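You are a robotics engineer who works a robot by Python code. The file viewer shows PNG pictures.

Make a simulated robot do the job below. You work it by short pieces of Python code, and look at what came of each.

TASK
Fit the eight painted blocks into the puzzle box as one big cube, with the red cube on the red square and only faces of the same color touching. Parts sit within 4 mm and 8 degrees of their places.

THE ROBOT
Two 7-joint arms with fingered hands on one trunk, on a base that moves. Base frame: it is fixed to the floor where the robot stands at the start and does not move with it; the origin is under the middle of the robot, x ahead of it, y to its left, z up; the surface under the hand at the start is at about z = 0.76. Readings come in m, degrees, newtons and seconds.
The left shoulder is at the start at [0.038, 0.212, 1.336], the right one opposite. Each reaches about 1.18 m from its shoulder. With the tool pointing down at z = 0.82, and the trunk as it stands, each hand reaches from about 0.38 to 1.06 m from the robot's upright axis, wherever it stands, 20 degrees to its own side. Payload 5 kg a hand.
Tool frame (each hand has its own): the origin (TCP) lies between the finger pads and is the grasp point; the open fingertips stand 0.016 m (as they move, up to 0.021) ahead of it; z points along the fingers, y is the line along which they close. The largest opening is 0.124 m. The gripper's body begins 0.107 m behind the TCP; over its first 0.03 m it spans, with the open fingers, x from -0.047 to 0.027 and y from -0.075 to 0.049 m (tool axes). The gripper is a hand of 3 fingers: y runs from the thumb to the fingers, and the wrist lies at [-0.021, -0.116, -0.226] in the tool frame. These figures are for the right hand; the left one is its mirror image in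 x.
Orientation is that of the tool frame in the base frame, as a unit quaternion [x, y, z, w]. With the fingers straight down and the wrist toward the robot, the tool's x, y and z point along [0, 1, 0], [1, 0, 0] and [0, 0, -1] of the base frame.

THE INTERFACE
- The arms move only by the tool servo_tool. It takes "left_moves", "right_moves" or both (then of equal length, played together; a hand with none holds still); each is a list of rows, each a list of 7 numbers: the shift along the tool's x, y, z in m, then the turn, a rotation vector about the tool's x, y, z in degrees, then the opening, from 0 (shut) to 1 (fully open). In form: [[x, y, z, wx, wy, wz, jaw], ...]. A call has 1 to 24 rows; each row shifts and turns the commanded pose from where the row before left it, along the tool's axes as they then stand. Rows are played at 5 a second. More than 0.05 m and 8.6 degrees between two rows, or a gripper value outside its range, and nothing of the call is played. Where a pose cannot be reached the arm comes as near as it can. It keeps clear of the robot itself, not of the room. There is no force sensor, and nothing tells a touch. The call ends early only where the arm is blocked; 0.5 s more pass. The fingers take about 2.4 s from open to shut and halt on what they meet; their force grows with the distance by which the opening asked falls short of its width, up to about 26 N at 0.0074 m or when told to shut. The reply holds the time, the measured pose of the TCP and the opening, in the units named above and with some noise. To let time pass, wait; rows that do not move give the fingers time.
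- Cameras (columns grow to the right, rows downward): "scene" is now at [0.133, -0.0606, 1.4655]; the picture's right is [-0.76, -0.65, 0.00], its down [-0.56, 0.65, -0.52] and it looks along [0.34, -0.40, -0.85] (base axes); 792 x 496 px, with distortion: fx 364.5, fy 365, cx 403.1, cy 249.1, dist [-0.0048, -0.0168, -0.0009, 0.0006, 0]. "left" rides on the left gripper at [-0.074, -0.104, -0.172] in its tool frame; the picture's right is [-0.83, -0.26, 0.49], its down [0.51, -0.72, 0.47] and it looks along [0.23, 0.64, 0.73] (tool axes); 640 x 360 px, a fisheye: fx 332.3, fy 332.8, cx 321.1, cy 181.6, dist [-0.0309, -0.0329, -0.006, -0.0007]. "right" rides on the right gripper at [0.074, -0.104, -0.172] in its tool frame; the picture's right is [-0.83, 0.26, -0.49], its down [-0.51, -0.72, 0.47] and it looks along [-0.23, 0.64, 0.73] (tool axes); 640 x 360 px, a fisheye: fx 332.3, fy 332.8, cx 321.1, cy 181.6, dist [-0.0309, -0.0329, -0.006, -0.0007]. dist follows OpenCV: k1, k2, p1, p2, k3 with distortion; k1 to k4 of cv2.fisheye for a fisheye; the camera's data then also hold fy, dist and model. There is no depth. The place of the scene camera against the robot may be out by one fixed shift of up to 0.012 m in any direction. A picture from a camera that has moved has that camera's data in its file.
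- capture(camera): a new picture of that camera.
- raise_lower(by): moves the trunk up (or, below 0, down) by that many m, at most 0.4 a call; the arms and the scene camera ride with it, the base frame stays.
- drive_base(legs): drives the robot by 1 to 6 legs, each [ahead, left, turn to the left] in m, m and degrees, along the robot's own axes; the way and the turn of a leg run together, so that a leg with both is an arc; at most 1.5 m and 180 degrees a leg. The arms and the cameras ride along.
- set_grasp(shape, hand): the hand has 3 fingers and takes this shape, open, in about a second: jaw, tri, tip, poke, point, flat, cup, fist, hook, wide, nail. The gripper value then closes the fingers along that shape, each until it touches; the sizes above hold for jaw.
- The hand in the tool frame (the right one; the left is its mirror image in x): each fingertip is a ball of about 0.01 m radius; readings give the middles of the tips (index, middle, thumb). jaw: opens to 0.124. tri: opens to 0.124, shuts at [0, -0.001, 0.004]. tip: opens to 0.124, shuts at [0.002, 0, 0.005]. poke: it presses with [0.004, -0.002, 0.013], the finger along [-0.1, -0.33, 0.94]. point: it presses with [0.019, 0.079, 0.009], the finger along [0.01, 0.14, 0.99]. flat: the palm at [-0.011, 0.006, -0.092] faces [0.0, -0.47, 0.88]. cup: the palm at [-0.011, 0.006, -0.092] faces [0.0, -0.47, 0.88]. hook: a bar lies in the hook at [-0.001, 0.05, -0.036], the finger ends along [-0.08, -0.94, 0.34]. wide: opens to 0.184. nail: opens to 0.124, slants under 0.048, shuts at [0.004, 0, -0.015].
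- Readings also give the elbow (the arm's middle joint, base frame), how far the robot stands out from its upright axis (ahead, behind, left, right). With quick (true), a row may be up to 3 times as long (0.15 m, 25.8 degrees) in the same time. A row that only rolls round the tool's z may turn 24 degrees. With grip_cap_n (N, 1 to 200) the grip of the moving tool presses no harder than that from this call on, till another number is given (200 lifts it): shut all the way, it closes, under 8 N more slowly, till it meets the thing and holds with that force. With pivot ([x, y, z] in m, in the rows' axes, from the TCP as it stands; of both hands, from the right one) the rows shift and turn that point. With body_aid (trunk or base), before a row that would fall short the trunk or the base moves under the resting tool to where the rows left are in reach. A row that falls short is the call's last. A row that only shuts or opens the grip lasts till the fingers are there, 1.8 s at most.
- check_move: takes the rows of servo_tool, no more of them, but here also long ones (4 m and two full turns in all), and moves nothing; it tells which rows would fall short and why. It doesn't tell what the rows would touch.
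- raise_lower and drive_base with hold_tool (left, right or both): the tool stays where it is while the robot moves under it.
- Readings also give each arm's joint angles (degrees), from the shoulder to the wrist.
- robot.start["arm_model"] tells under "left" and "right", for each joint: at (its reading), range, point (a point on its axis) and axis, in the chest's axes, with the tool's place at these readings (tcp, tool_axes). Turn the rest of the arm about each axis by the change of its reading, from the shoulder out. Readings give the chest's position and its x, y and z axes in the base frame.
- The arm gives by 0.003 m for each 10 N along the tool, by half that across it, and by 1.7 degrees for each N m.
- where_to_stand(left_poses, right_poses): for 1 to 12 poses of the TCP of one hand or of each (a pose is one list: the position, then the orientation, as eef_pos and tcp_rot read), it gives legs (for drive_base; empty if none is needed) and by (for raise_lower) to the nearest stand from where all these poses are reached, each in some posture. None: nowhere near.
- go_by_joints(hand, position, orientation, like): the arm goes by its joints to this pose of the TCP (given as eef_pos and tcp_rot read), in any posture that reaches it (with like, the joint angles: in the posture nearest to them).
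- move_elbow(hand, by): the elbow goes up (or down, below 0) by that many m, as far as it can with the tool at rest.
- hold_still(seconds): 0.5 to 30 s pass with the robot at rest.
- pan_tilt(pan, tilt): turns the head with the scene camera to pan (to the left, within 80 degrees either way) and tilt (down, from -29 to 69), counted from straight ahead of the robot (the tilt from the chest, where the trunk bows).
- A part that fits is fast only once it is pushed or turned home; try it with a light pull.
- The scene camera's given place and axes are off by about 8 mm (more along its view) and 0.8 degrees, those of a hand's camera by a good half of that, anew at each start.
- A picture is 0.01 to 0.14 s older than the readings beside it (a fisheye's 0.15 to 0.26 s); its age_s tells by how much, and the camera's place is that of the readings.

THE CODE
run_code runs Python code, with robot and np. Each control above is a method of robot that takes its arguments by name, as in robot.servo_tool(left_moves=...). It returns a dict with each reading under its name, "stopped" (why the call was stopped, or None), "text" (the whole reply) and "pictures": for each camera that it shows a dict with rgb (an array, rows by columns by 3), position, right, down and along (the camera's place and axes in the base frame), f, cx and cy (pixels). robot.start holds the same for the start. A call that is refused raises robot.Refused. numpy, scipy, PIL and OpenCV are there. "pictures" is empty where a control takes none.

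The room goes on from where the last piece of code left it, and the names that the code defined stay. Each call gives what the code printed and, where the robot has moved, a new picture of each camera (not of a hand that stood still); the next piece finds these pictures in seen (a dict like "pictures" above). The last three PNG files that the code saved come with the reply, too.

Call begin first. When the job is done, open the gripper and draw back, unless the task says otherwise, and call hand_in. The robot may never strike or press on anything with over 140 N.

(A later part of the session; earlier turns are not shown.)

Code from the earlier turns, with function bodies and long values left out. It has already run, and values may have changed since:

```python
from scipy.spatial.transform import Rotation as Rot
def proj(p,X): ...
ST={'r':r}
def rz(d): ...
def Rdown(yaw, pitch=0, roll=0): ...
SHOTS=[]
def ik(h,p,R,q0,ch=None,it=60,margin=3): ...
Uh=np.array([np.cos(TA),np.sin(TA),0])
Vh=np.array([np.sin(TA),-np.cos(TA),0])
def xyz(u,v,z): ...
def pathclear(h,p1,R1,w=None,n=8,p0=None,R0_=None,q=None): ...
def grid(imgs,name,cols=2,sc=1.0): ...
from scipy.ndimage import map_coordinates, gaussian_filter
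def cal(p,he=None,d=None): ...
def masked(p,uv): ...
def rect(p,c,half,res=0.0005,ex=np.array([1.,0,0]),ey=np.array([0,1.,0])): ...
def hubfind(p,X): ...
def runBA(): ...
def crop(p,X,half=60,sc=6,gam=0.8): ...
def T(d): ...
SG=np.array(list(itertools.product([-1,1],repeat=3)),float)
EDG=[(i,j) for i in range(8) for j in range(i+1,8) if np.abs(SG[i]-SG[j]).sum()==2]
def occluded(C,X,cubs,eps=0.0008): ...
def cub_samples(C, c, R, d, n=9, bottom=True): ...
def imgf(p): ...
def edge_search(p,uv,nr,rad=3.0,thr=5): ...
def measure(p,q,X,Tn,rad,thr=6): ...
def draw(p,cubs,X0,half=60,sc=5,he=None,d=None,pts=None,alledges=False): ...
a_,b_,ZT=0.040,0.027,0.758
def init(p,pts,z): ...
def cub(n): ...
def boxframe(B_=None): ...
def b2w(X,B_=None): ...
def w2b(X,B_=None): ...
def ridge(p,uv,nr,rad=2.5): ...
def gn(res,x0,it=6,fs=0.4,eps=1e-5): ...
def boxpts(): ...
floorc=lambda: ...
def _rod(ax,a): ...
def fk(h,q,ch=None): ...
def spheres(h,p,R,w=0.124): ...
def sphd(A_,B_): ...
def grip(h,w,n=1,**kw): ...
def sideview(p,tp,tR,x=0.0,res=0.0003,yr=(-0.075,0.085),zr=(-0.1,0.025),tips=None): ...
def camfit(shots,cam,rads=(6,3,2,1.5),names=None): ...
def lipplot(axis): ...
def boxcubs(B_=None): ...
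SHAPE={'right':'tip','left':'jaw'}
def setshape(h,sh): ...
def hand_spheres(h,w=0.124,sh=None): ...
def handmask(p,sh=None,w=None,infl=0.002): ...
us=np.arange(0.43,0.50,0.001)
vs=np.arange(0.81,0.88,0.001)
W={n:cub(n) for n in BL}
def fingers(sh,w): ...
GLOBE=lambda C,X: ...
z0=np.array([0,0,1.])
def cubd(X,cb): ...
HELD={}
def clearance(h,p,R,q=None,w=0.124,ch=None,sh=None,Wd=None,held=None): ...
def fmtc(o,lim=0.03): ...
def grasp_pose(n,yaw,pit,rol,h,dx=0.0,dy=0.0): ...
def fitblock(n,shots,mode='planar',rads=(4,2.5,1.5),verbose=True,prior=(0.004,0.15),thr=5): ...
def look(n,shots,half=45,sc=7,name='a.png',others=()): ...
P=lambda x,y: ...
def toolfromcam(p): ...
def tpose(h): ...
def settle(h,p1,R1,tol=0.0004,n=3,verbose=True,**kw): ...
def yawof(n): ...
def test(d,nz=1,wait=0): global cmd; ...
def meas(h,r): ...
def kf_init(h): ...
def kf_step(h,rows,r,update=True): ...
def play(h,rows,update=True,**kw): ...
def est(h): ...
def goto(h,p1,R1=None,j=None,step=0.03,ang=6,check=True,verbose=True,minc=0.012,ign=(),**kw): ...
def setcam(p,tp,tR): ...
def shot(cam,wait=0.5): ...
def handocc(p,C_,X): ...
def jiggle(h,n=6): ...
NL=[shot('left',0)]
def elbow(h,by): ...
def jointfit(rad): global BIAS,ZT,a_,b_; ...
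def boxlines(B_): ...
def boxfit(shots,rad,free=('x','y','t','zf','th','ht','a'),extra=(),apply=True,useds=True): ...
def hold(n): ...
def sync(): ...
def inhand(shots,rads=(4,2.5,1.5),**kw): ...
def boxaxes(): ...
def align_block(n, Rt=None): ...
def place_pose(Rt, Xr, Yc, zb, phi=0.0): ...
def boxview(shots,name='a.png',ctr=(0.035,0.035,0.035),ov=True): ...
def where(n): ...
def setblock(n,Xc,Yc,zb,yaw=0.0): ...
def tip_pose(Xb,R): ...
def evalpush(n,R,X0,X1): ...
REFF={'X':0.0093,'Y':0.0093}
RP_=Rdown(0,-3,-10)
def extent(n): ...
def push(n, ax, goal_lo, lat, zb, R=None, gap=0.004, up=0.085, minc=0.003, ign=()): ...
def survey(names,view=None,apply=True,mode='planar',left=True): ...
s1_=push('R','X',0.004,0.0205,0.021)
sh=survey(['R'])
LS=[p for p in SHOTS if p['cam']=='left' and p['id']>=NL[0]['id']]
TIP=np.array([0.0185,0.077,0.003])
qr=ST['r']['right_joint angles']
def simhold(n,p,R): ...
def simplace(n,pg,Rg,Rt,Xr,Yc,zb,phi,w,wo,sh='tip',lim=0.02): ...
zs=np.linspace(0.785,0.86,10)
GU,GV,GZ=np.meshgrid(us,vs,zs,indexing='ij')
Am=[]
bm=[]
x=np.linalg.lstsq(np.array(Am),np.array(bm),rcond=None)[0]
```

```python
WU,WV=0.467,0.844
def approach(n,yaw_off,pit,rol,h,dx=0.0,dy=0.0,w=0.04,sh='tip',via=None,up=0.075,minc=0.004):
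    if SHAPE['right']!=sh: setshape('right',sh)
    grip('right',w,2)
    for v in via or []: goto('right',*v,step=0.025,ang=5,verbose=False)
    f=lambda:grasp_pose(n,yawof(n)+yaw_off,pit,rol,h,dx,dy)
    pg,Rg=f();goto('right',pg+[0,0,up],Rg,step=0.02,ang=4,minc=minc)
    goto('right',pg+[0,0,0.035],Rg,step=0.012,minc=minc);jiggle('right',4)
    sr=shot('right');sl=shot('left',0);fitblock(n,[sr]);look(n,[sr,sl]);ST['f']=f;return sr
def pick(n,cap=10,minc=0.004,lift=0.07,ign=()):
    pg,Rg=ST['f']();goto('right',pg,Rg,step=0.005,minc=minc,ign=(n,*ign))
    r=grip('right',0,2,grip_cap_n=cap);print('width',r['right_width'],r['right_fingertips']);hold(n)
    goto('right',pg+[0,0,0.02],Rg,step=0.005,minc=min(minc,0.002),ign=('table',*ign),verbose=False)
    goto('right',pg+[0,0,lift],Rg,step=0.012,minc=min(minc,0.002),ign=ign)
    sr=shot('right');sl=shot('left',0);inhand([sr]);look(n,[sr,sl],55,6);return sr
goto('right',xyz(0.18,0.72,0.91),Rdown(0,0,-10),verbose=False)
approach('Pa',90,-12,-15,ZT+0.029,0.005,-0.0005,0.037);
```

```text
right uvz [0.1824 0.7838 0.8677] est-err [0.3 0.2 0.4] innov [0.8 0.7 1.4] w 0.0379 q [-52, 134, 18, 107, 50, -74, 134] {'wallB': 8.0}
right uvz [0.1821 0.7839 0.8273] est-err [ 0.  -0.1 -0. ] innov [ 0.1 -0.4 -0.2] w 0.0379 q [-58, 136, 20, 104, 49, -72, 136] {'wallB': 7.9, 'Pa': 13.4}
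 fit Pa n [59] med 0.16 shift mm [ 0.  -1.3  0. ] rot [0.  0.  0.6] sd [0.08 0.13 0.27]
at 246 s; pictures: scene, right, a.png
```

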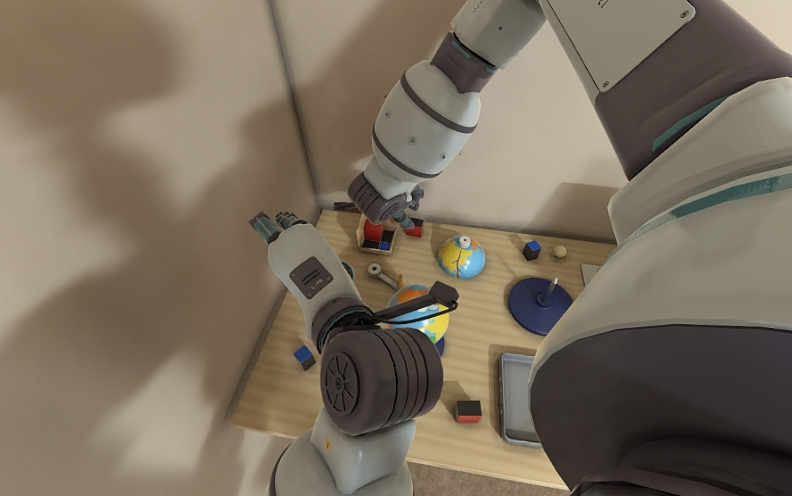

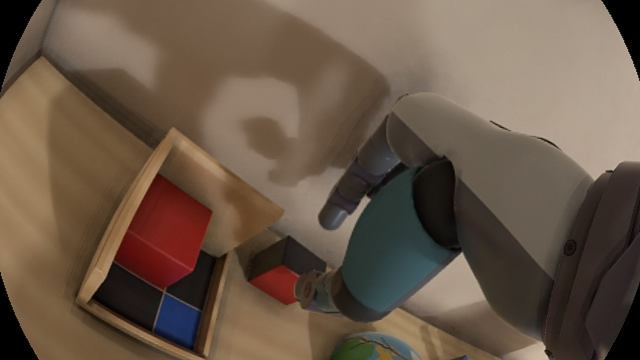

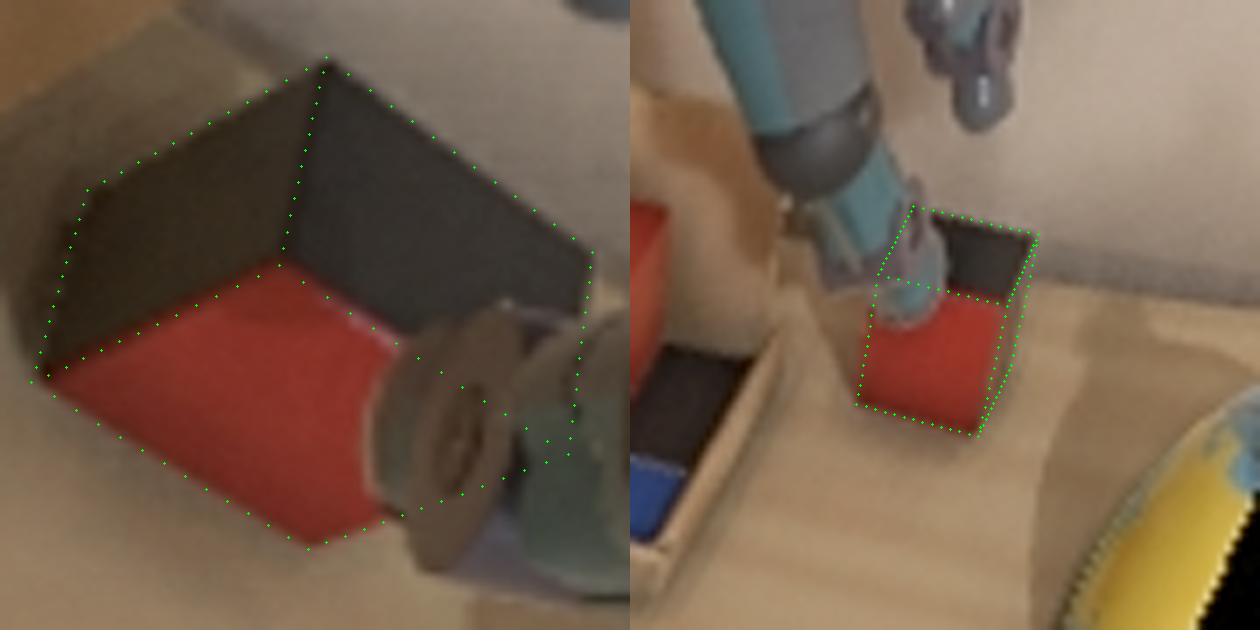

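```python
sr=pick('Pa',cap=10,lift=0.06)
```

```text
right uvz [0.1815 0.7849 0.7921] est-err [ 0.1  0.  -0.2] innov [ 0.4  0.2 -1.2] w 0.0379 q [-62, 137, 21, 101, 48, -71, 137] {'Pa': 5.1, 'wallB': 7.1, 'table': 13.6}
width 0.0246 [[0.0023, 0.0196, 0.0051], [-0.0134, -0.0052, -0.0656], [0.0001, -0.0231, 0.0033]]
right uvz [0.1814 0.7848 0.8521] est-err [-0.1  0.1 -0.2] innov [-0.5  0.5 -1.4] w 0.0246 q [-55, 135, 19, 106, 49, -73, 134] {'wallB': 13.9}
 fit Pa n [37] med 0.10 shift mm [0.6 0.9 1. ] rot [-2.9 -1.  -0.8] sd [0.1  0.95 0.8  0.41 0.31 0.38]
  in tool [-2.2 -1.5 12. ] up vec (deg) U,V [ 0.8 -2.9]
at 252 s; pictures: scene, right, a.png
```

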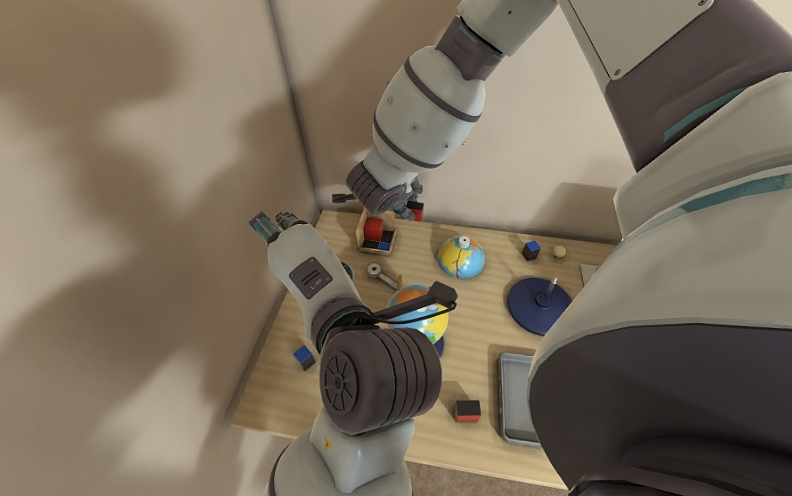

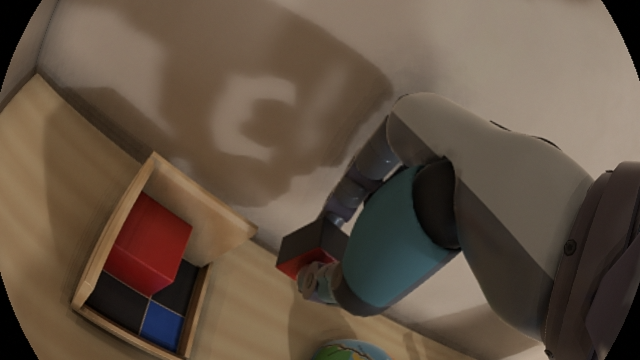

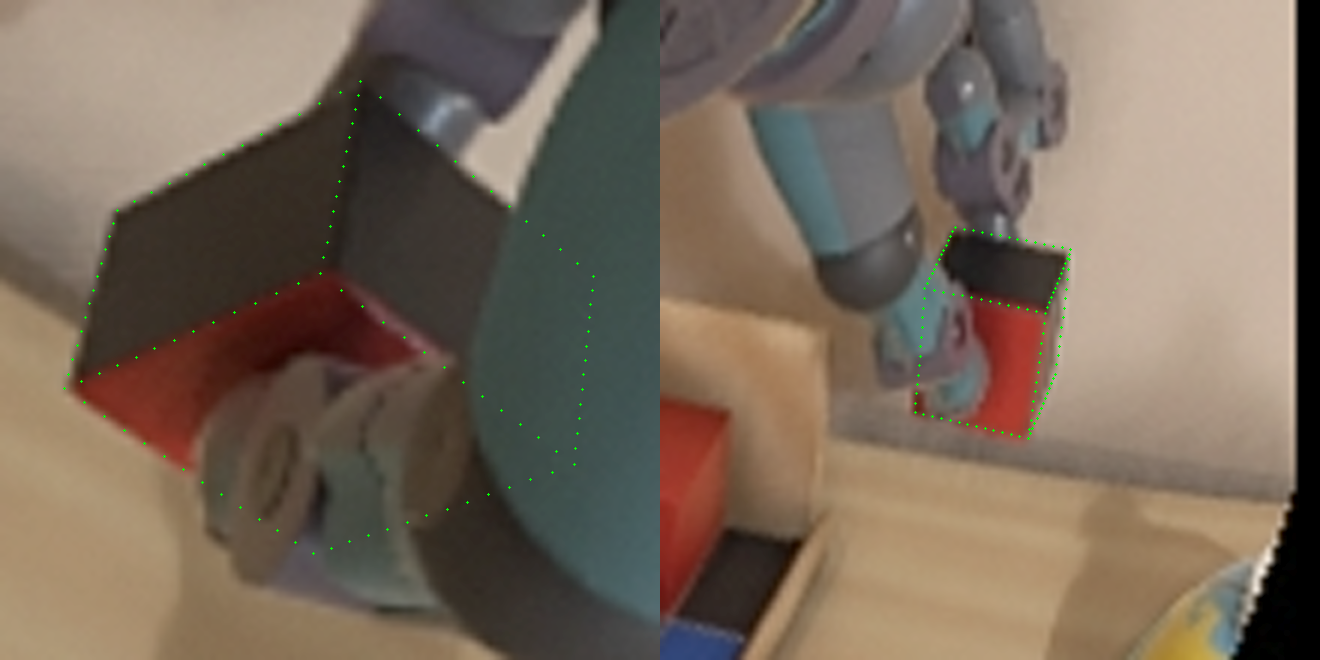

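```python
goto('right',xyz(0.19,0.73,0.89),Rdown(-30,-10,-15),verbose=False)
Rt=Rdown(35,-12,-15);pp,Rp=place_pose(Rt,0.0715,0.0485,0.0,0)
goto('right',pp+[0,0,0.075],Rp,step=0.015,ang=4)
goto('right',pp+[0,0,0.047],Rp,step=0.01,minc=0.003);jiggle('right',4)
sr=shot('right');sl=shot('left',0);boxfit([sr],2,('x','y','t'),extra=[W['R'],W['Pa']],apply=False);boxfit([sl],2,('x','y','t'),extra=[W['R'],W['Pa']],apply=False)
inhand([sr]);where('Pa');inhand([sr,sl]);where('Pa');boxview([sr,sl],ctr=(0.045,0.04,0.05))
```

```text
right uvz [0.2422 0.7189 0.8747] est-err [0.4 0.2 0.4] innov [1.2 0.7 1.2] w 0.0247 q [-39, 114, 8, 111, -35, -14, 114] {}
right uvz [0.2418 0.7191 0.8464] est-err [ 0.2 -0.2  0.1] innov [ 0.6 -0.7  0.3] w 0.0247 q [-47, 113, 14, 108, -36, -15, 114] {'R': 6.7}
 box d(mm,deg) {'x': -0.41, 'y': 0.49, 't': 0.02} med 0.16 [0.17 0.25 3.44] [1 0 0 0 1 1]
 box d(mm,deg) {'x': 0.72, 'y': -0.2, 't': 0.02} med 0.22 [0.31 0.43 3.87] [1 0 1 0 1 1]
 fit Pa n [38] med 0.15 shift mm [-0.2  2.1 -1. ] rot [0.8 4.5 4. ] sd [0.91 0.09 0.86 0.29 0.41 0.41]
  in tool [-0.1 -0.6 12.6] up vec (deg) U,V [3.3 3.1]
  Pa centre [56.9 49.8 66.5] X [40.9 72.9] Y [27.3 72.4] Z [44.1 88.9] yaw 4.0 tilt 4.5
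 fit Pa n [38, 65] med 0.32 shift mm [-3.1 -0.2  3.5] rot [-0.  -1.3 -1.2] sd [0.25 0.08 0.26 0.31 0.32 0.27]
  in tool [ 0.6 -2.6  8.4] up vec (deg) U,V [2.2 2.4]
  Pa centre [59.5 51.5 70. ] X [44.3 74.8] Y [29.4 73.5] Z [48.1 92. ] yaw 2.9 tilt 3.3
at 260 s; pictures: scene, right, a.png
```

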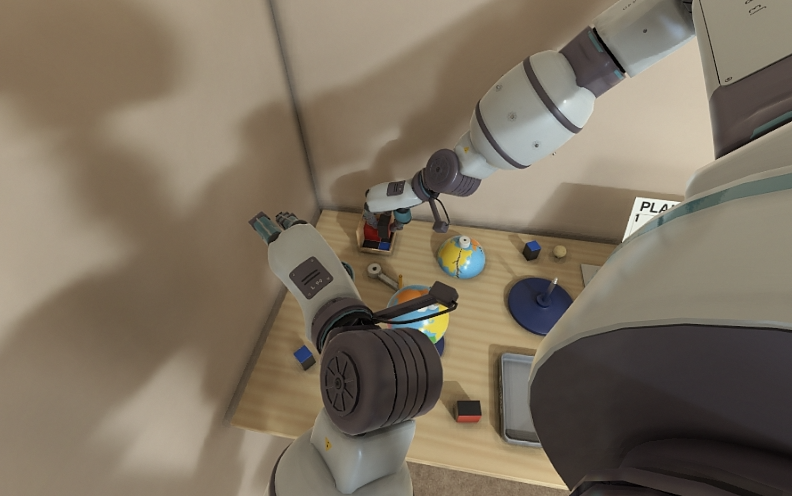

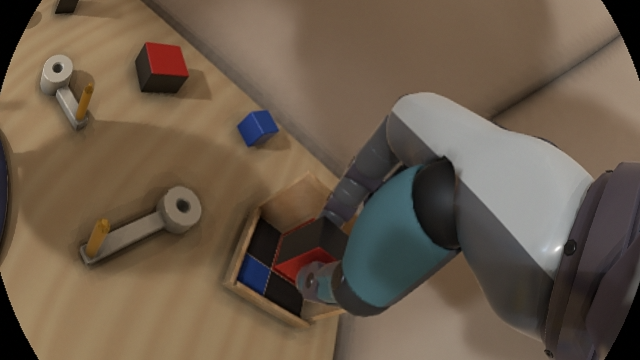

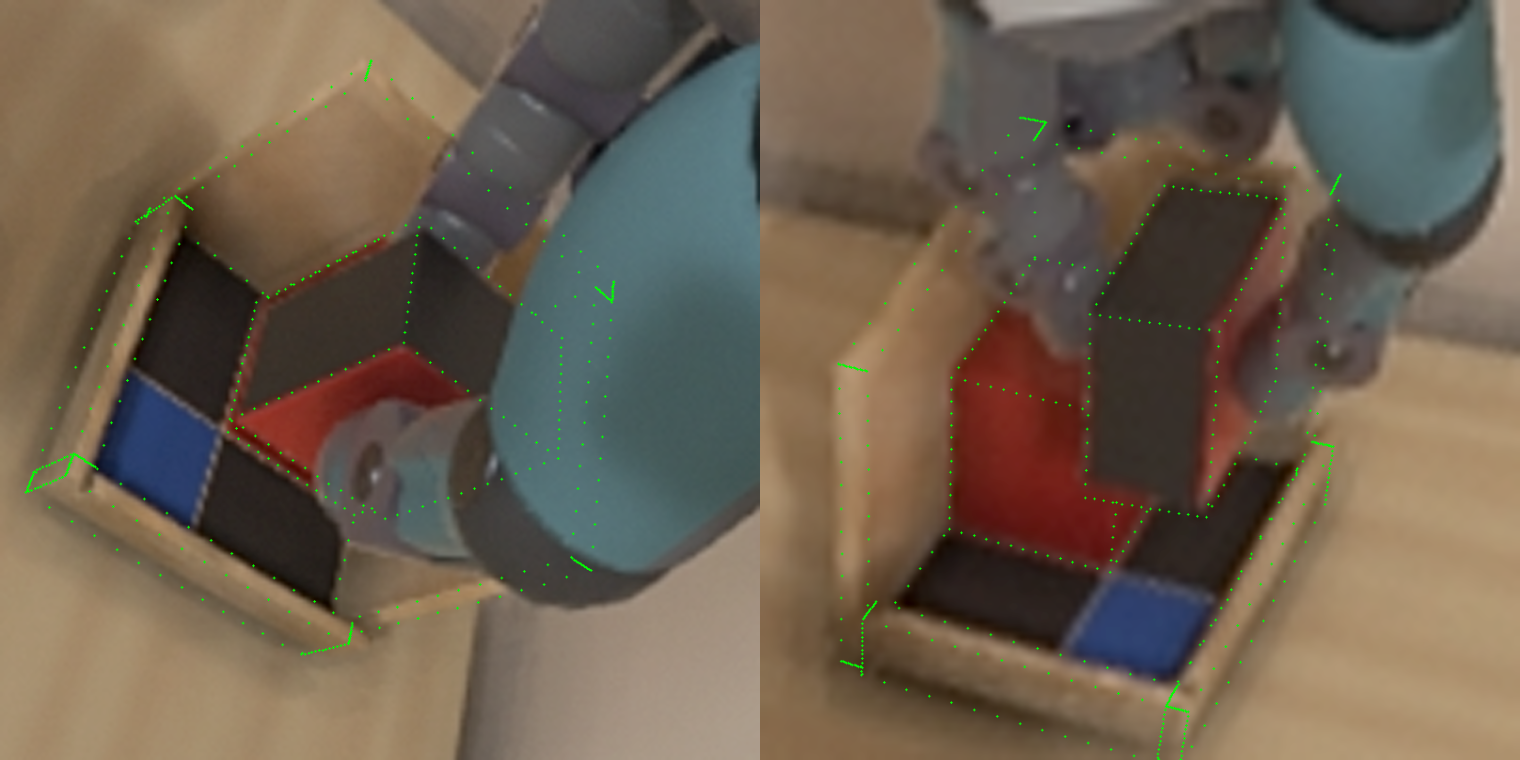

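```python
def facecol(d,k):
    big=np.array(d)>0.033
    if big.all(): return 0
    if not big.any(): return 1
    if big.sum()==2: return 0 if not big[k] else 2
    return 1 if big[k] else 2
def classp(c):
    r,g,b=c[...,0],c[...,1],c[...,2];sg=lambda x:1/(1+np.exp(-np.clip(x,-30,30)))
    red=sg(((r+3)/(g+3)-1.62)*9);blue=sg(((b+3)/(r+3)-1.35)*9);blk=(1-red)*(1-blue)*sg((92-r)/7)
    return np.stack([red,blue,blk],-1)
def cub_samples2(C,c,R,d,n=9):
    o=(C-c)@R;h=np.array(d)/2;out=[]
    for i,j in EDG:
        ax=int(np.argmax(np.abs(SG[i]-SG[j])));oth=[k for k in range(3) if k!=ax]
        v=[(o[k]*SG[i][k]-h[k])/np.linalg.norm(o) for k in oth]
        if max(v)<0.12 or (-0.01<min(v)<0.12): continue
        f,g=(oth if v[0]>v[1] else oth[::-1]);inw=np.zeros(3);inw[g]=-SG[i][g]
        for t in np.linspace(0.12,0.88,n): out.append((SG[i]+(SG[j]-SG[i])*t,ax,inw,facecol(d,f),facecol(d,g) if min(v)>0 else -1))
    return [np.array([s[k] for s in out]) for k in range(5)]
def measure2(p,q,X,Tn,In,c1,c2,rad,thr=5):
    uv=proj(q,X);t=proj(q,X+Tn*0.001)-uv;t/=np.linalg.norm(t,axis=1)[:,None];nr=np.c_[-t[:,1],t[:,0]]
    nr*=-np.sign(((proj(q,X+In*0.001)-uv)*nr).sum(1))[:,None]
    im=imgf(p);ts=np.arange(-rad-1.75,rad+1.76,0.25);prof=0
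    for o in(-1,0,1):
        P=uv[:,None]+nr[:,None]*ts[None,:,None]+t[:,None]*o
        prof=prof+np.stack([map_coordinates(im[...,k],[P[...,1],P[...,0]],order=1,mode='nearest') for k in range(3)],-1)/3
    g=np.linalg.norm(prof[:,10:-4]-prof[:,4:-10],axis=2)/1.5;tt=ts[7:-7];idx=np.arange(len(uv))
    pin=classp(prof[:,:-14])[idx,:,c1];pout=np.where(c2[:,None]>=0,classp(prof[:,14:])[idx,:,np.maximum(c2,0)],1)
    sc_=g*pin*pout*np.exp(-0.5*(tt/(rad*1.3))**2);k=sc_.argmax(1);m=(pin*pout)[idx,k]
    for it in range(4): k=np.clip(k+np.stack([g[idx,np.clip(k+s,0,len(tt)-1)] for s in(-1,0,1)],1).argmax(1)-1,0,len(tt)-1)
    gm=g[idx,k];w=np.clip(g-0.6*gm[:,None],0,None)*(np.abs(tt[None]-tt[k][:,None])<1.3);off=(w*tt).sum(1)/np.maximum(w.sum(1),1e-9)
    ok=(gm>thr)&(k>0)&(k<len(tt)-1)&(m>0.4)
    if p['cam']!='scene': ok&=~masked(p,uv)
    return uv+nr*off[:,None],nr,ok
def fitblock(n,shots,mode='planar',rads=(4,2.5,2),verbose=True,prior=(0.004,0.15),thr=5,extra=None):
    c,R,d=W[n];c0,R0_=c.copy(),R.copy();idx={'planar':[0,1,5],'planarz':[0,1,2,5],'full':[0,1,2,3,4,5]}[mode]
    def ap(x):
        v=np.zeros(6);v[idx]=x;return c0+v[:3],Rot.from_rotvec(v[3:]).as_matrix()@R0_
    x=np.zeros(len(idx));pw=np.array([0.3/prior[0]]*3+[0.3/prior[1]]*3)[idx]
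    for rad in rads:
        c,R=ap(x);allc=[v for k,v in W.items() if k!=n]+[(c,R,d)]+boxcubs();E=[]
        for p in shots:
            q=cal(p,d=p.get('d'));C_=q['position'];U,ax,inw,c1,c2=cub_samples2(C_,c,R,d,11);X=c+(U*d/2)@R.T
            uv,nr,ok=measure2(p,q,X,R.T[ax],inw@R.T,c1,c2,rad,thr);ok&=~occluded(C_,X,allc)&~GLOBE(C_,X)&~handocc(p,C_,X)
            wt=np.where((X[:,2]<c[2]-np.abs(R[2])@d/2+0.001)&(n not in [v[0] for v in HELD.values() if v]),0.4,1.0)
            if ok.sum()>3: E.append((q,U[ok],uv[ok],nr[ok],wt[ok]))
        def res(x):
            c,R=ap(x);return np.concatenate([((proj(q,c+(U*d/2)@R.T)-uv)*nr).sum(1)*w for q,U,uv,nr,w in E]+[x*pw]+([extra(c,R)] if extra else []))
        o=gn(res,x,2);x=o.x
    c,R=ap(x);W[n]=(c,R,d)
    if verbose: print(' fit',n,'n',[len(e[1]) for e in E],'med %.2f'%np.median(np.abs(o.fun)),'shift mm',np.round((c-c0)*1e3,1),'rot',np.round(Rot.from_matrix(R@R0_.T).as_rotvec(degrees=True),1),'sd',np.round(o.sd*np.array([1e3]*3+[57.3]*3)[idx],2))
    return W[n]
def inhand(shots,rads=(4,2.5,2),**kw):
    sync();n=HELD['right'][0];p,R=est('right');ft=np.array(ST['r']['right_fingertips']);mid=p+R@((ft[0]+ft[2])/2+[0,0.0008,0])
    def ex_(c,Rb):
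        k=np.abs(R[:,1]@Rb).argmax();return np.array([(c-mid)@Rb[:,k]/0.0007*0.3]*3)
    fitblock(n,shots,'full',rads,extra=ex_,**kw);hold(n)
    Rb=W[n][1];k=np.abs(Rb[2]).argmax();up=Rb[:,k]*np.sign(Rb[2,k]);print('  in tool',np.round(HELD['right'][1]*1e3,1),'up vec (deg) U,V',np.round(np.degrees([up@Uh,up@Vh]),1),'off pinch middle mm',np.round(ex_(*W[n][:2])[0]/0.3*0.7,1))
c,Rb,d=W['Pa'];W['Pa']=(c,align_block('Pa'),d);hold('Pa');HELD['right']=('Pa',np.array([-0.0022,-0.0015,0.012]),HELD['right'][2])
inhand([sr]);where('Pa');inhand([sr,sl]);where('Pa');boxview([sr,sl],ctr=(0.045,0.04,0.05))
```

```text
fit Pa n [44] med 0.17 shift mm [-0.8 -0.1  0.7] rot [-0.5  2.5 -1.4] sd [0.51 0.08 0.48 0.3  0.33 0.31]
  in tool [-2.  -2.1 11.1] up vec (deg) U,V [2.3 1. ] off pinch middle mm 0.5
  Pa centre [58.6 48.3 68.2] X [43.9 73.4] Y [27.  69.5] Z [46.7 89.6] yaw -1.4 tilt 2.6
 fit Pa n [43, 74] med 0.21 shift mm [-0.4  0.1  0.6] rot [-0.3 -0.2  0.2] sd [0.22 0.08 0.21 0.28 0.27 0.27]
  in tool [-2.  -2.2 10.5] up vec (deg) U,V [2.3 0.7] off pinch middle mm 0.2
  Pa centre [58.9 48.5 68.7] X [44.2 73.6] Y [27.4 69.6] Z [47.4 90.1] yaw -1.2 tilt 2.4
at 260 s; pictures: a.png
```

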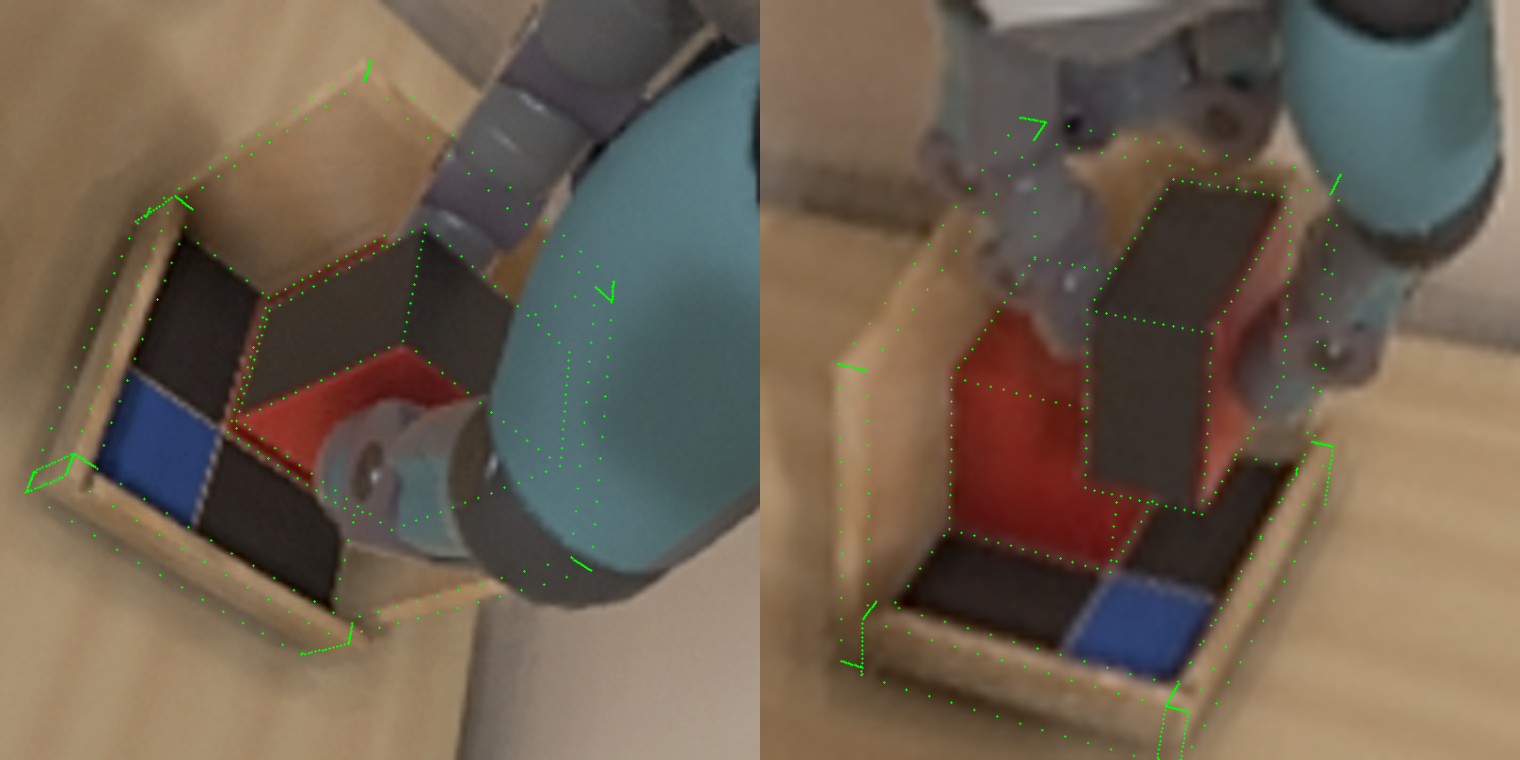

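```python
pp,Rp=place_pose(Rt,0.0712,0.048,0.046,0);goto('right',pp,Rp,step=0.004,minc=0.001,verbose=False)
pp,Rp=place_pose(Rt,0.0708,0.048,0.010,0);goto('right',pp,Rp,step=0.004,minc=0.001);jiggle('right',2)
sr=shot('right');sl=shot('left',0);inhand([sr,sl],rads=(2.5,2));where('Pa');boxview([sr,sl],ctr=(0.045,0.04,0.03))
```

```text
right uvz [0.2427 0.7198 0.808 ] est-err [-0.2 -0.1 -0. ] innov [-1.5 -0.9 -0.2] w 0.0247 q [-59, 110, 26, 105, -48, -16, 120] {'R': 2.8, 'lipR': 3.2, 'lipN': 5.4, 'boxL': 15.7, 'table': 18.0}
 fit Pa n [44, 69] med 0.31 shift mm [ 1.2  0.7 -1.3] rot [1.5 0.7 1.7] sd [0.23 0.09 0.22 0.31 0.32 0.27]
  in tool [-1.7 -1.1 12. ] up vec (deg) U,V [-0.3  1.7] off pinch middle mm 1.4
  Pa centre [56.2 47.9 29.1] X [42.1 70.4] Y [26.4 69.5] Z [ 7.9 50.4] yaw 1.6 tilt 1.7
at 265 s; pictures: scene, right, a.png
```

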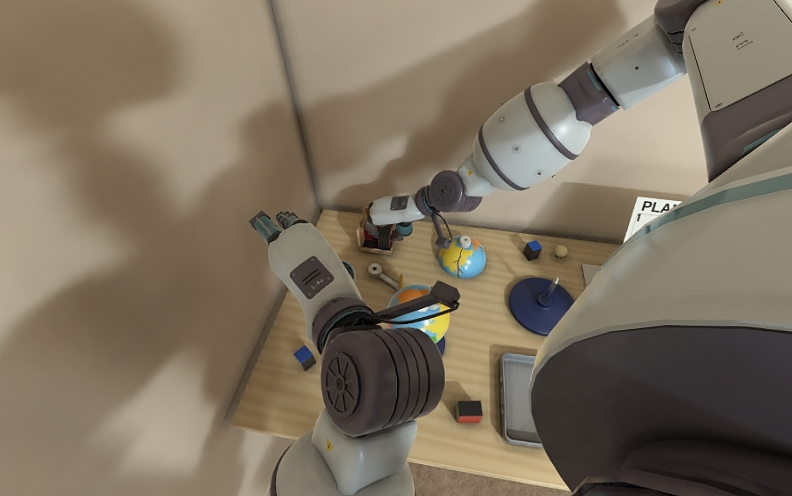

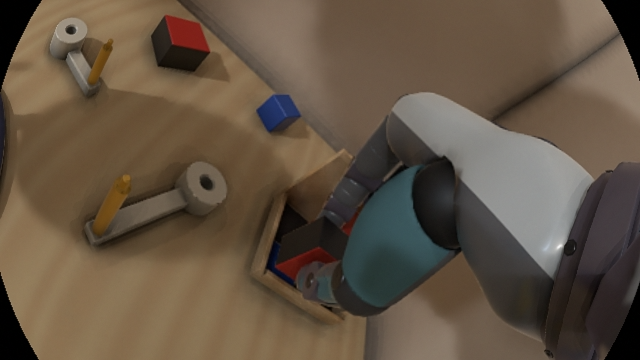

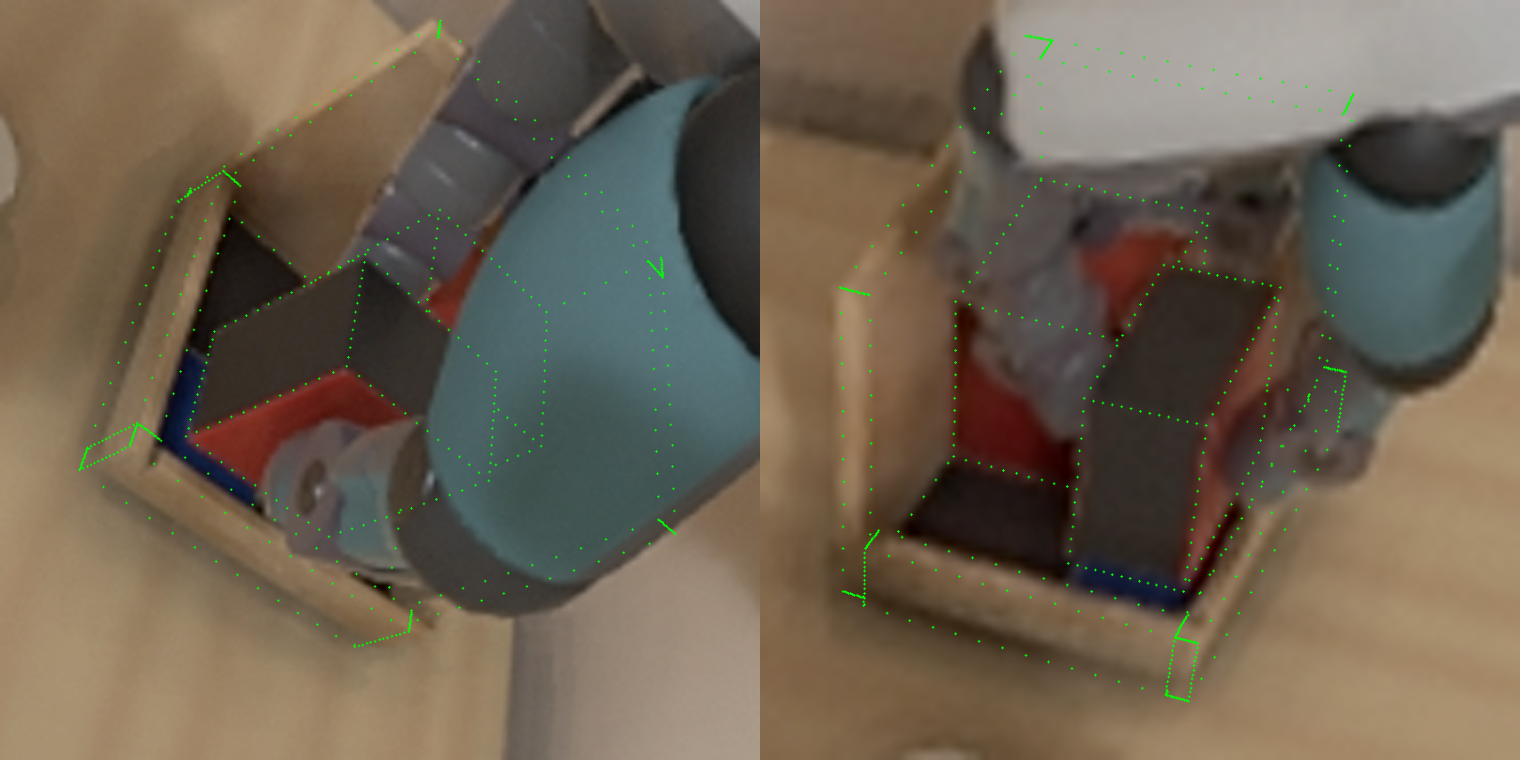

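```python
ex,ey=boxaxes();p,R=est('right');pp=p-ex*0.0009-z0*0.009
goto('right',pp,R,step=0.002,minc=-0.003)
r=grip('right',0.035,3);HELD.pop('right');print(r['right_width']);setblock('Pa',0.056,0.048,0)
goto('right',pp+z0*0.03,R,step=0.004,minc=0.001,ign=('Pa',),verbose=False)
goto('right',pp+z0*0.085,R,step=0.012,minc=0.001,verbose=False)
sh=survey(['Pa','R'])
```

```text
right uvz [0.2435 0.7199 0.799 ] est-err [-0.1 -0.1  0.1] innov [-0.5 -1.   1.1] w 0.0247 q [-60, 112, 24, 104, -52, -18, 125] {'R': 0.0, 'lipN': 4.2, 'lipR': 4.3, 'table': 7.1, 'boxL': 13.7}
0.0361
 box d(mm,deg) {'x': 0.5, 'y': -1.08, 't': -0.08} med 0.12 [0.13 0.2  3.03] [1 1 1 1]
 box d(mm,deg) {'x': -0.01, 'y': -0.09, 't': -0.01} med 0.11 [0.12 0.18 2.86] [1 1 1 1 0 1]
 fit Pa n [92] med 0.28 shift mm [ 0.9 -1.   0. ] rot [0.  0.  0.7] sd [0.09 0.07 0.21]
  Pa centre [55.7 47.9 20.6] X [41.9 69.4] Y [27.1 68.6] Z [ 0.  41.2] yaw 0.8 tilt 0.0
 fit R n [57] med 0.25 shift mm [ 1.6 -1.   0. ] rot [ 0.   0.  -0.3] sd [0.09 0.08 0.32]
  R centre [19.8 20.3 20.6] X [-0.8 40.5] Y [-0.4 40.9] Z [ 0.  41.2] yaw -0.2 tilt 0.0
at 278 s; pictures: scene, right, a.png
```

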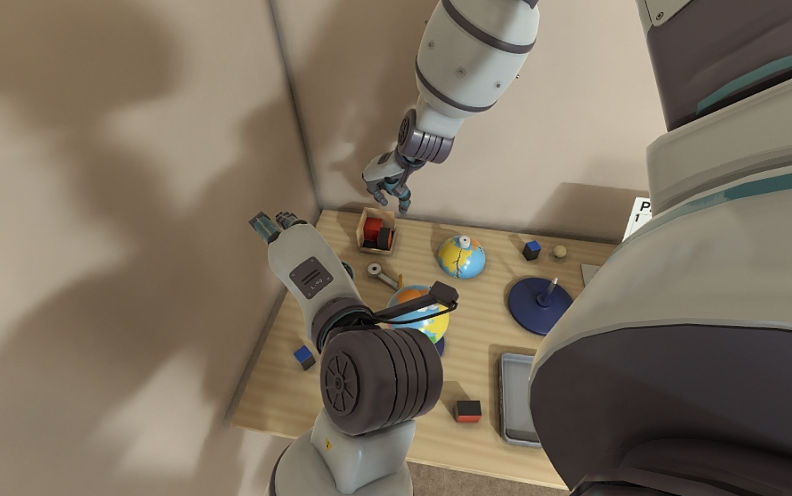

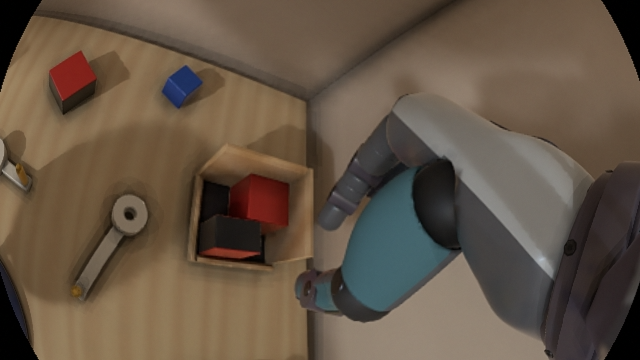

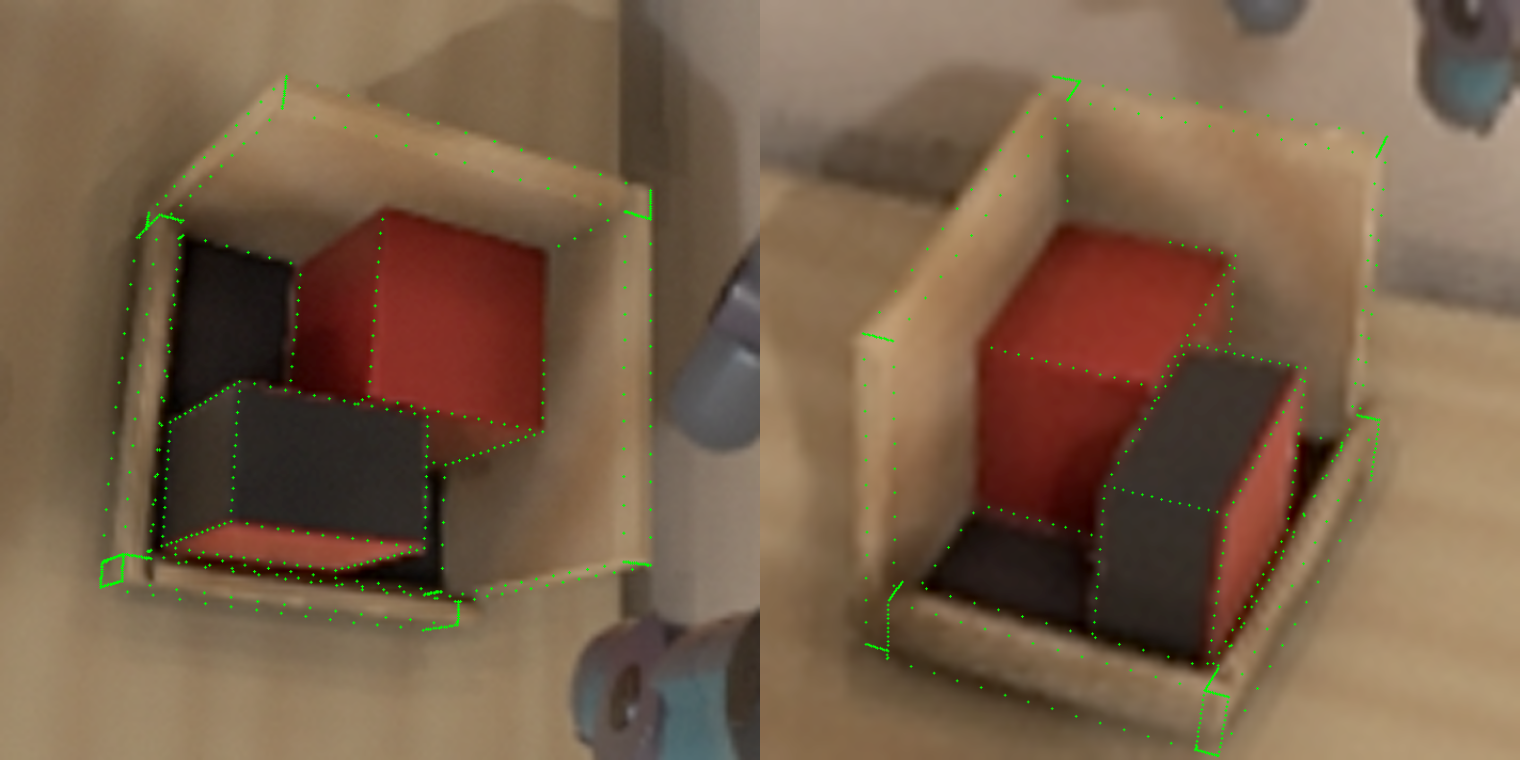

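```python
def push(n,ax,goal_lo,lat,zb,R=None,gap=0.005,up=0.085,minc=0.002,ign=()):
    global TIP
    R=RP_ if R is None else R;k='XY'.index(ax);lo,hi=extent(n);dim=np.abs(boxframe()[1][:,k]@align_block(n))@W[n][2]
    X0=np.zeros(3);X0[k]=hi[k]+REFF[ax]+gap;X0[1-k]=lat;X0[2]=zb;X1=X0.copy();X1[k]=goal_lo+dim+REFF[ax]
    Xu=X0.copy();Xu[2]=max(up,zb+0.03)
    goto('right',tip_pose(Xu,R),R,step=0.015,ang=4,minc=0.004,verbose=False);TIP=np.array(ST['r']['right_fingertips'][0]);t0=TIP.copy()
    goto('right',tip_pose(X0,R),R,step=0.008,minc=min(minc,gap-0.002),verbose=False,ign=ign);jiggle('right',2);TIP=np.array(ST['r']['right_fingertips'][0])
    goto('right',tip_pose(X1,R),R,step=0.0015,minc=minc,ign=(n,*ign));print('  tip',t0,TIP,ST['r']['right_fingertips'][0])
    c,Rb,d=W[n];W[n]=(c+boxframe()[1][:,k]*(goal_lo+dim/2-w2b(c)[k]),Rb,d)
    s_=shot('right');X2=X1.copy();X2[k]+=0.005
    goto('right',tip_pose(X2,R),R,step=0.0025,minc=minc,ign=(n,*ign),verbose=False);X2[2]=Xu[2]
    goto('right',tip_pose(X2,R),R,step=0.012,minc=0.001,ign=(n,*ign),verbose=False)
    return s_
setblock('R',0.0207,0.0207,0)
r=setshape('right','point');print(r['right_fingertips'],r['right_width'])
r=play('right',[[0,0,0,0,0,0,1.0]]*10);print(r['right_fingertips'],r['right_width'])
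s1_=push('Pa','Y',0.0008,0.0555,0.0215)
sh=survey(['Pa','R'])
```

```text
[[0.0193, 0.085, -0.0043], [-0.014, -0.0082, -0.0631], [0.0261, 0.0498, -0.0268]] 0.0
[[0.0191, 0.0776, -0.0007], [-0.0143, -0.0082, -0.0688], [0.0232, 0.0366, -0.0331]] 0.0
Traceback (most recent call last):
  File "code67", line 18, in <module>
    s1_=push('Pa','Y',0.0008,0.0555,0.0215)
  File "code67", line 8, in push
    goto('right',tip_pose(X0,R),R,step=0.008,minc=min(minc,gap-0.002),verbose=False,ign=ign);jiggle('right',2);TIP=np.array(ST['r']['right_fingertips'][0])
    ~~~~^^^^^^^^^^^^^^^^^^^^^^^^^^^^^^^^^^^^^^^^^^^^^^^^^^^^^^^^^^^^^^^^^^^^^^^^^^^^^^^^^^^^
  File "code44", line 35, in goto
    if bad: raise RuntimeError('clearance %s'%fmtc(o))
            ^^^^^^^^^^^^^^^^^^^^^^^^^^^^^^^^^^^^^^^^^^
RuntimeError: clearance {'lipN': 1.0, 'Pa': 5.8, 'globe': 7.3, 'lipR': 8.4, 'knob': 10.6, 'table': 16.1, 'pinM': 20.3}
at 285 s; pictures: scene, right
```

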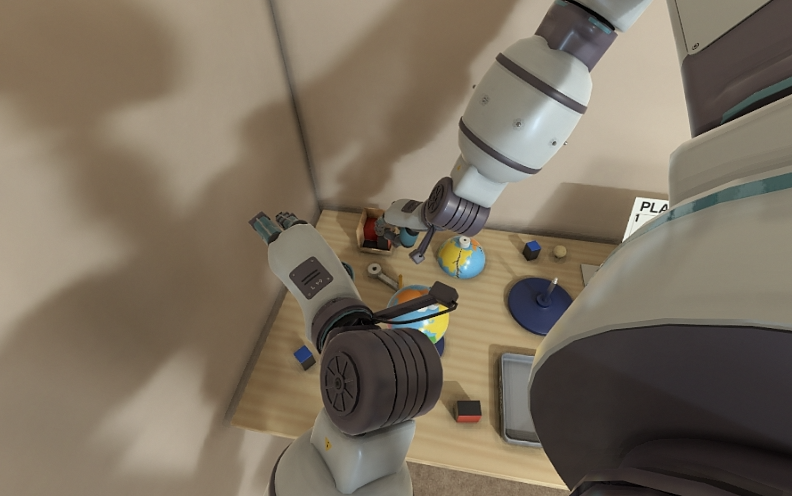

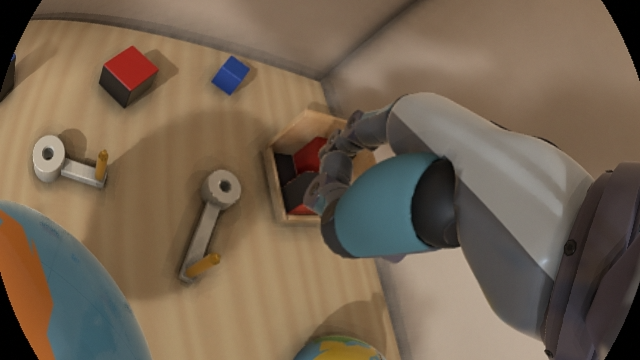

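```python
_f1=fingers
def fingers(sh,w):
    L,lab=_f1(sh,w)
    if sh=='point':
        L[:9,:3]+=np.linspace(1,0.1,9)[:,None]*np.array([0.001,0.0035,-0.004])
    return L,lab
print(TIP);qr=ST['r']['right_joint angles']
def evalpush(n,R,X0,X1,lim=0.035):
    out=[]
    for Xb in(X0,X1):
        p=tip_pose(Xb,R);q,e=ik('right',p,R,qr);o=clearance('right',p,R,q,0,sh='point');o.pop(n);o.pop('table');out.append(fmtc(o,lim))
    L,lab=fingers('point',0);X=(L[:,:3]-L[0,:3])@R.T;m=X[:,2]-L[:,3]<0.022;ex,ey=boxaxes()
    return np.round(q).tolist(),round(e,4),out,'lead Y',np.round((-X@ey+L[:,3])[m][2::2]*1e3,1),'X',np.round((-X@ex+L[:,3])[m][2::2]*1e3,1)
for yaw,pit,rol in((35,5,-10),(35,0,-12),(25,5,-10),(20,10,-8),(45,5,-15)):
    print(yaw,pit,rol,evalpush('Pa',Rdown(yaw,pit,rol),[0.0555,0.083,0.0215],[0.0555,0.051,0.0215]))
```

```text
[ 0.0191  0.0776 -0.0007]
35 5 -10 ([-46.0, 119.0, 6.0, 103.0, -29.0, -6.0, 112.0], np.float64(0.0), [{'lipN': 4.6, 'lipR': 13.4, 'hubM': 32.3, 'R': 34.9}, {'R': 8.1, 'lipR': 13.1, 'lipN': 16.9, 'boxF': 25.9}], 'lead Y', array([8.8, 8.2, 7.6]), 'X', array([7.3, 5.4, 1.7]))
35 0 -12 ([-48.0, 113.0, 10.0, 104.0, -38.0, -9.0, 115.0], np.float64(0.0), [{'lipN': 4.6, 'lipR': 13.4, 'hubM': 32.3, 'R': 34.9}, {'R': 8.0, 'lipR': 13.1, 'lipN': 16.9, 'boxF': 30.1}], 'lead Y', array([ 8.5,  7.7,  6.6, -0.2]), 'X', array([  6.6,   3.9,  -0.9, -35.5]))
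25 5 -10 ([-45.0, 124.0, 1.0, 107.0, -20.0, -15.0, 116.0], np.float64(0.0), [{'lipN': 4.6, 'lipR': 13.4, 'hubM': 32.3, 'R': 34.9}, {'R': 8.1, 'lipR': 13.1, 'lipN': 16.8, 'boxF': 33.9}], 'lead Y', array([8.4, 7.6, 6.2]), 'X', array([7.5, 5.7, 2.2]))
20 10 -8 ([-44.0, 130.0, -2.0, 107.0, -9.0, -14.0, 116.0], np.float64(0.0), [{'lipN': 4.6, 'lipR': 13.4, 'hubM': 32.3, 'R': 34.9}, {'R': 8.1, 'lipR': 13.1, 'lipN': 16.8, 'boxF': 33.3}], 'lead Y', array([8.7, 8.2, 7.2]), 'X', array([8.2, 7.2, 4.8]))
45 5 -15 ([-47.0, 116.0, 9.0, 101.0, -39.0, -2.0, 109.0], np.float64(0.0001), [{'lipN': 4.6, 'lipR': 13.4, 'hubM': 32.4, 'R': 34.8}, {'R': 8.0, 'lipR': 13.1, 'lipN': 16.9, 'boxF': 20.6}], 'lead Y', array([8.4, 7.5, 6.6]), 'X', array([7.1, 5. , 0.9]))
at 285 s; pictures: none, as the robot has not moved
```

```python
RPY=Rdown(25,3,-12)
s1_=push('Pa','Y',0.0008,0.0555,0.021,R=RPY)
sh=survey(['Pa','R'])
```

```text
right uvz [0.1651 0.7276 0.7957] est-err [ 0.1 -0.1 -0.2] innov [ 0.6 -0.6 -1.2] w 0.0 q [-44, 122, 1, 108, -22, -19, 115] {'Pa': -22.6, 'R': 8.1, 'lipR': 12.7, 'lipN': 16.4, 'table': 19.4}
  tip [ 0.0191  0.0776 -0.0007] [ 0.0191  0.0776 -0.0007] [0.0191, 0.0776, -0.0007]
 box d(mm,deg) {'x': 1.08, 'y': 0.77, 't': 0.0} med 0.17 [0.13 0.2  3.03] [1 0 1 1 0 1]
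 box d(mm,deg) {'x': 0.05, 'y': -0.04, 't': -0.02} med 0.15 [0.12 0.2  2.93] [1 0 1 1 1 1]
 fit Pa n [88] med 0.23 shift mm [1.8 0.2 0. ] rot [ 0.   0.  -0.3] sd [0.08 0.07 0.21]
  Pa centre [55.4 20.5 20.6] X [41.7 69.1] Y [-0.2 41.2] Z [ 0.  41.2] yaw 0.5 tilt 0.0
 fit R n [71] med 0.21 shift mm [2.  0.8 0. ] rot [0. 0. 1.] sd [0.1  0.07 0.24]
  R centre [19.9 20.3 20.6] X [-1.  40.9] Y [-0.7 41.2] Z [ 0.  41.2] yaw 1.0 tilt 0.0
at 304 s; pictures: scene, right, a.png
```

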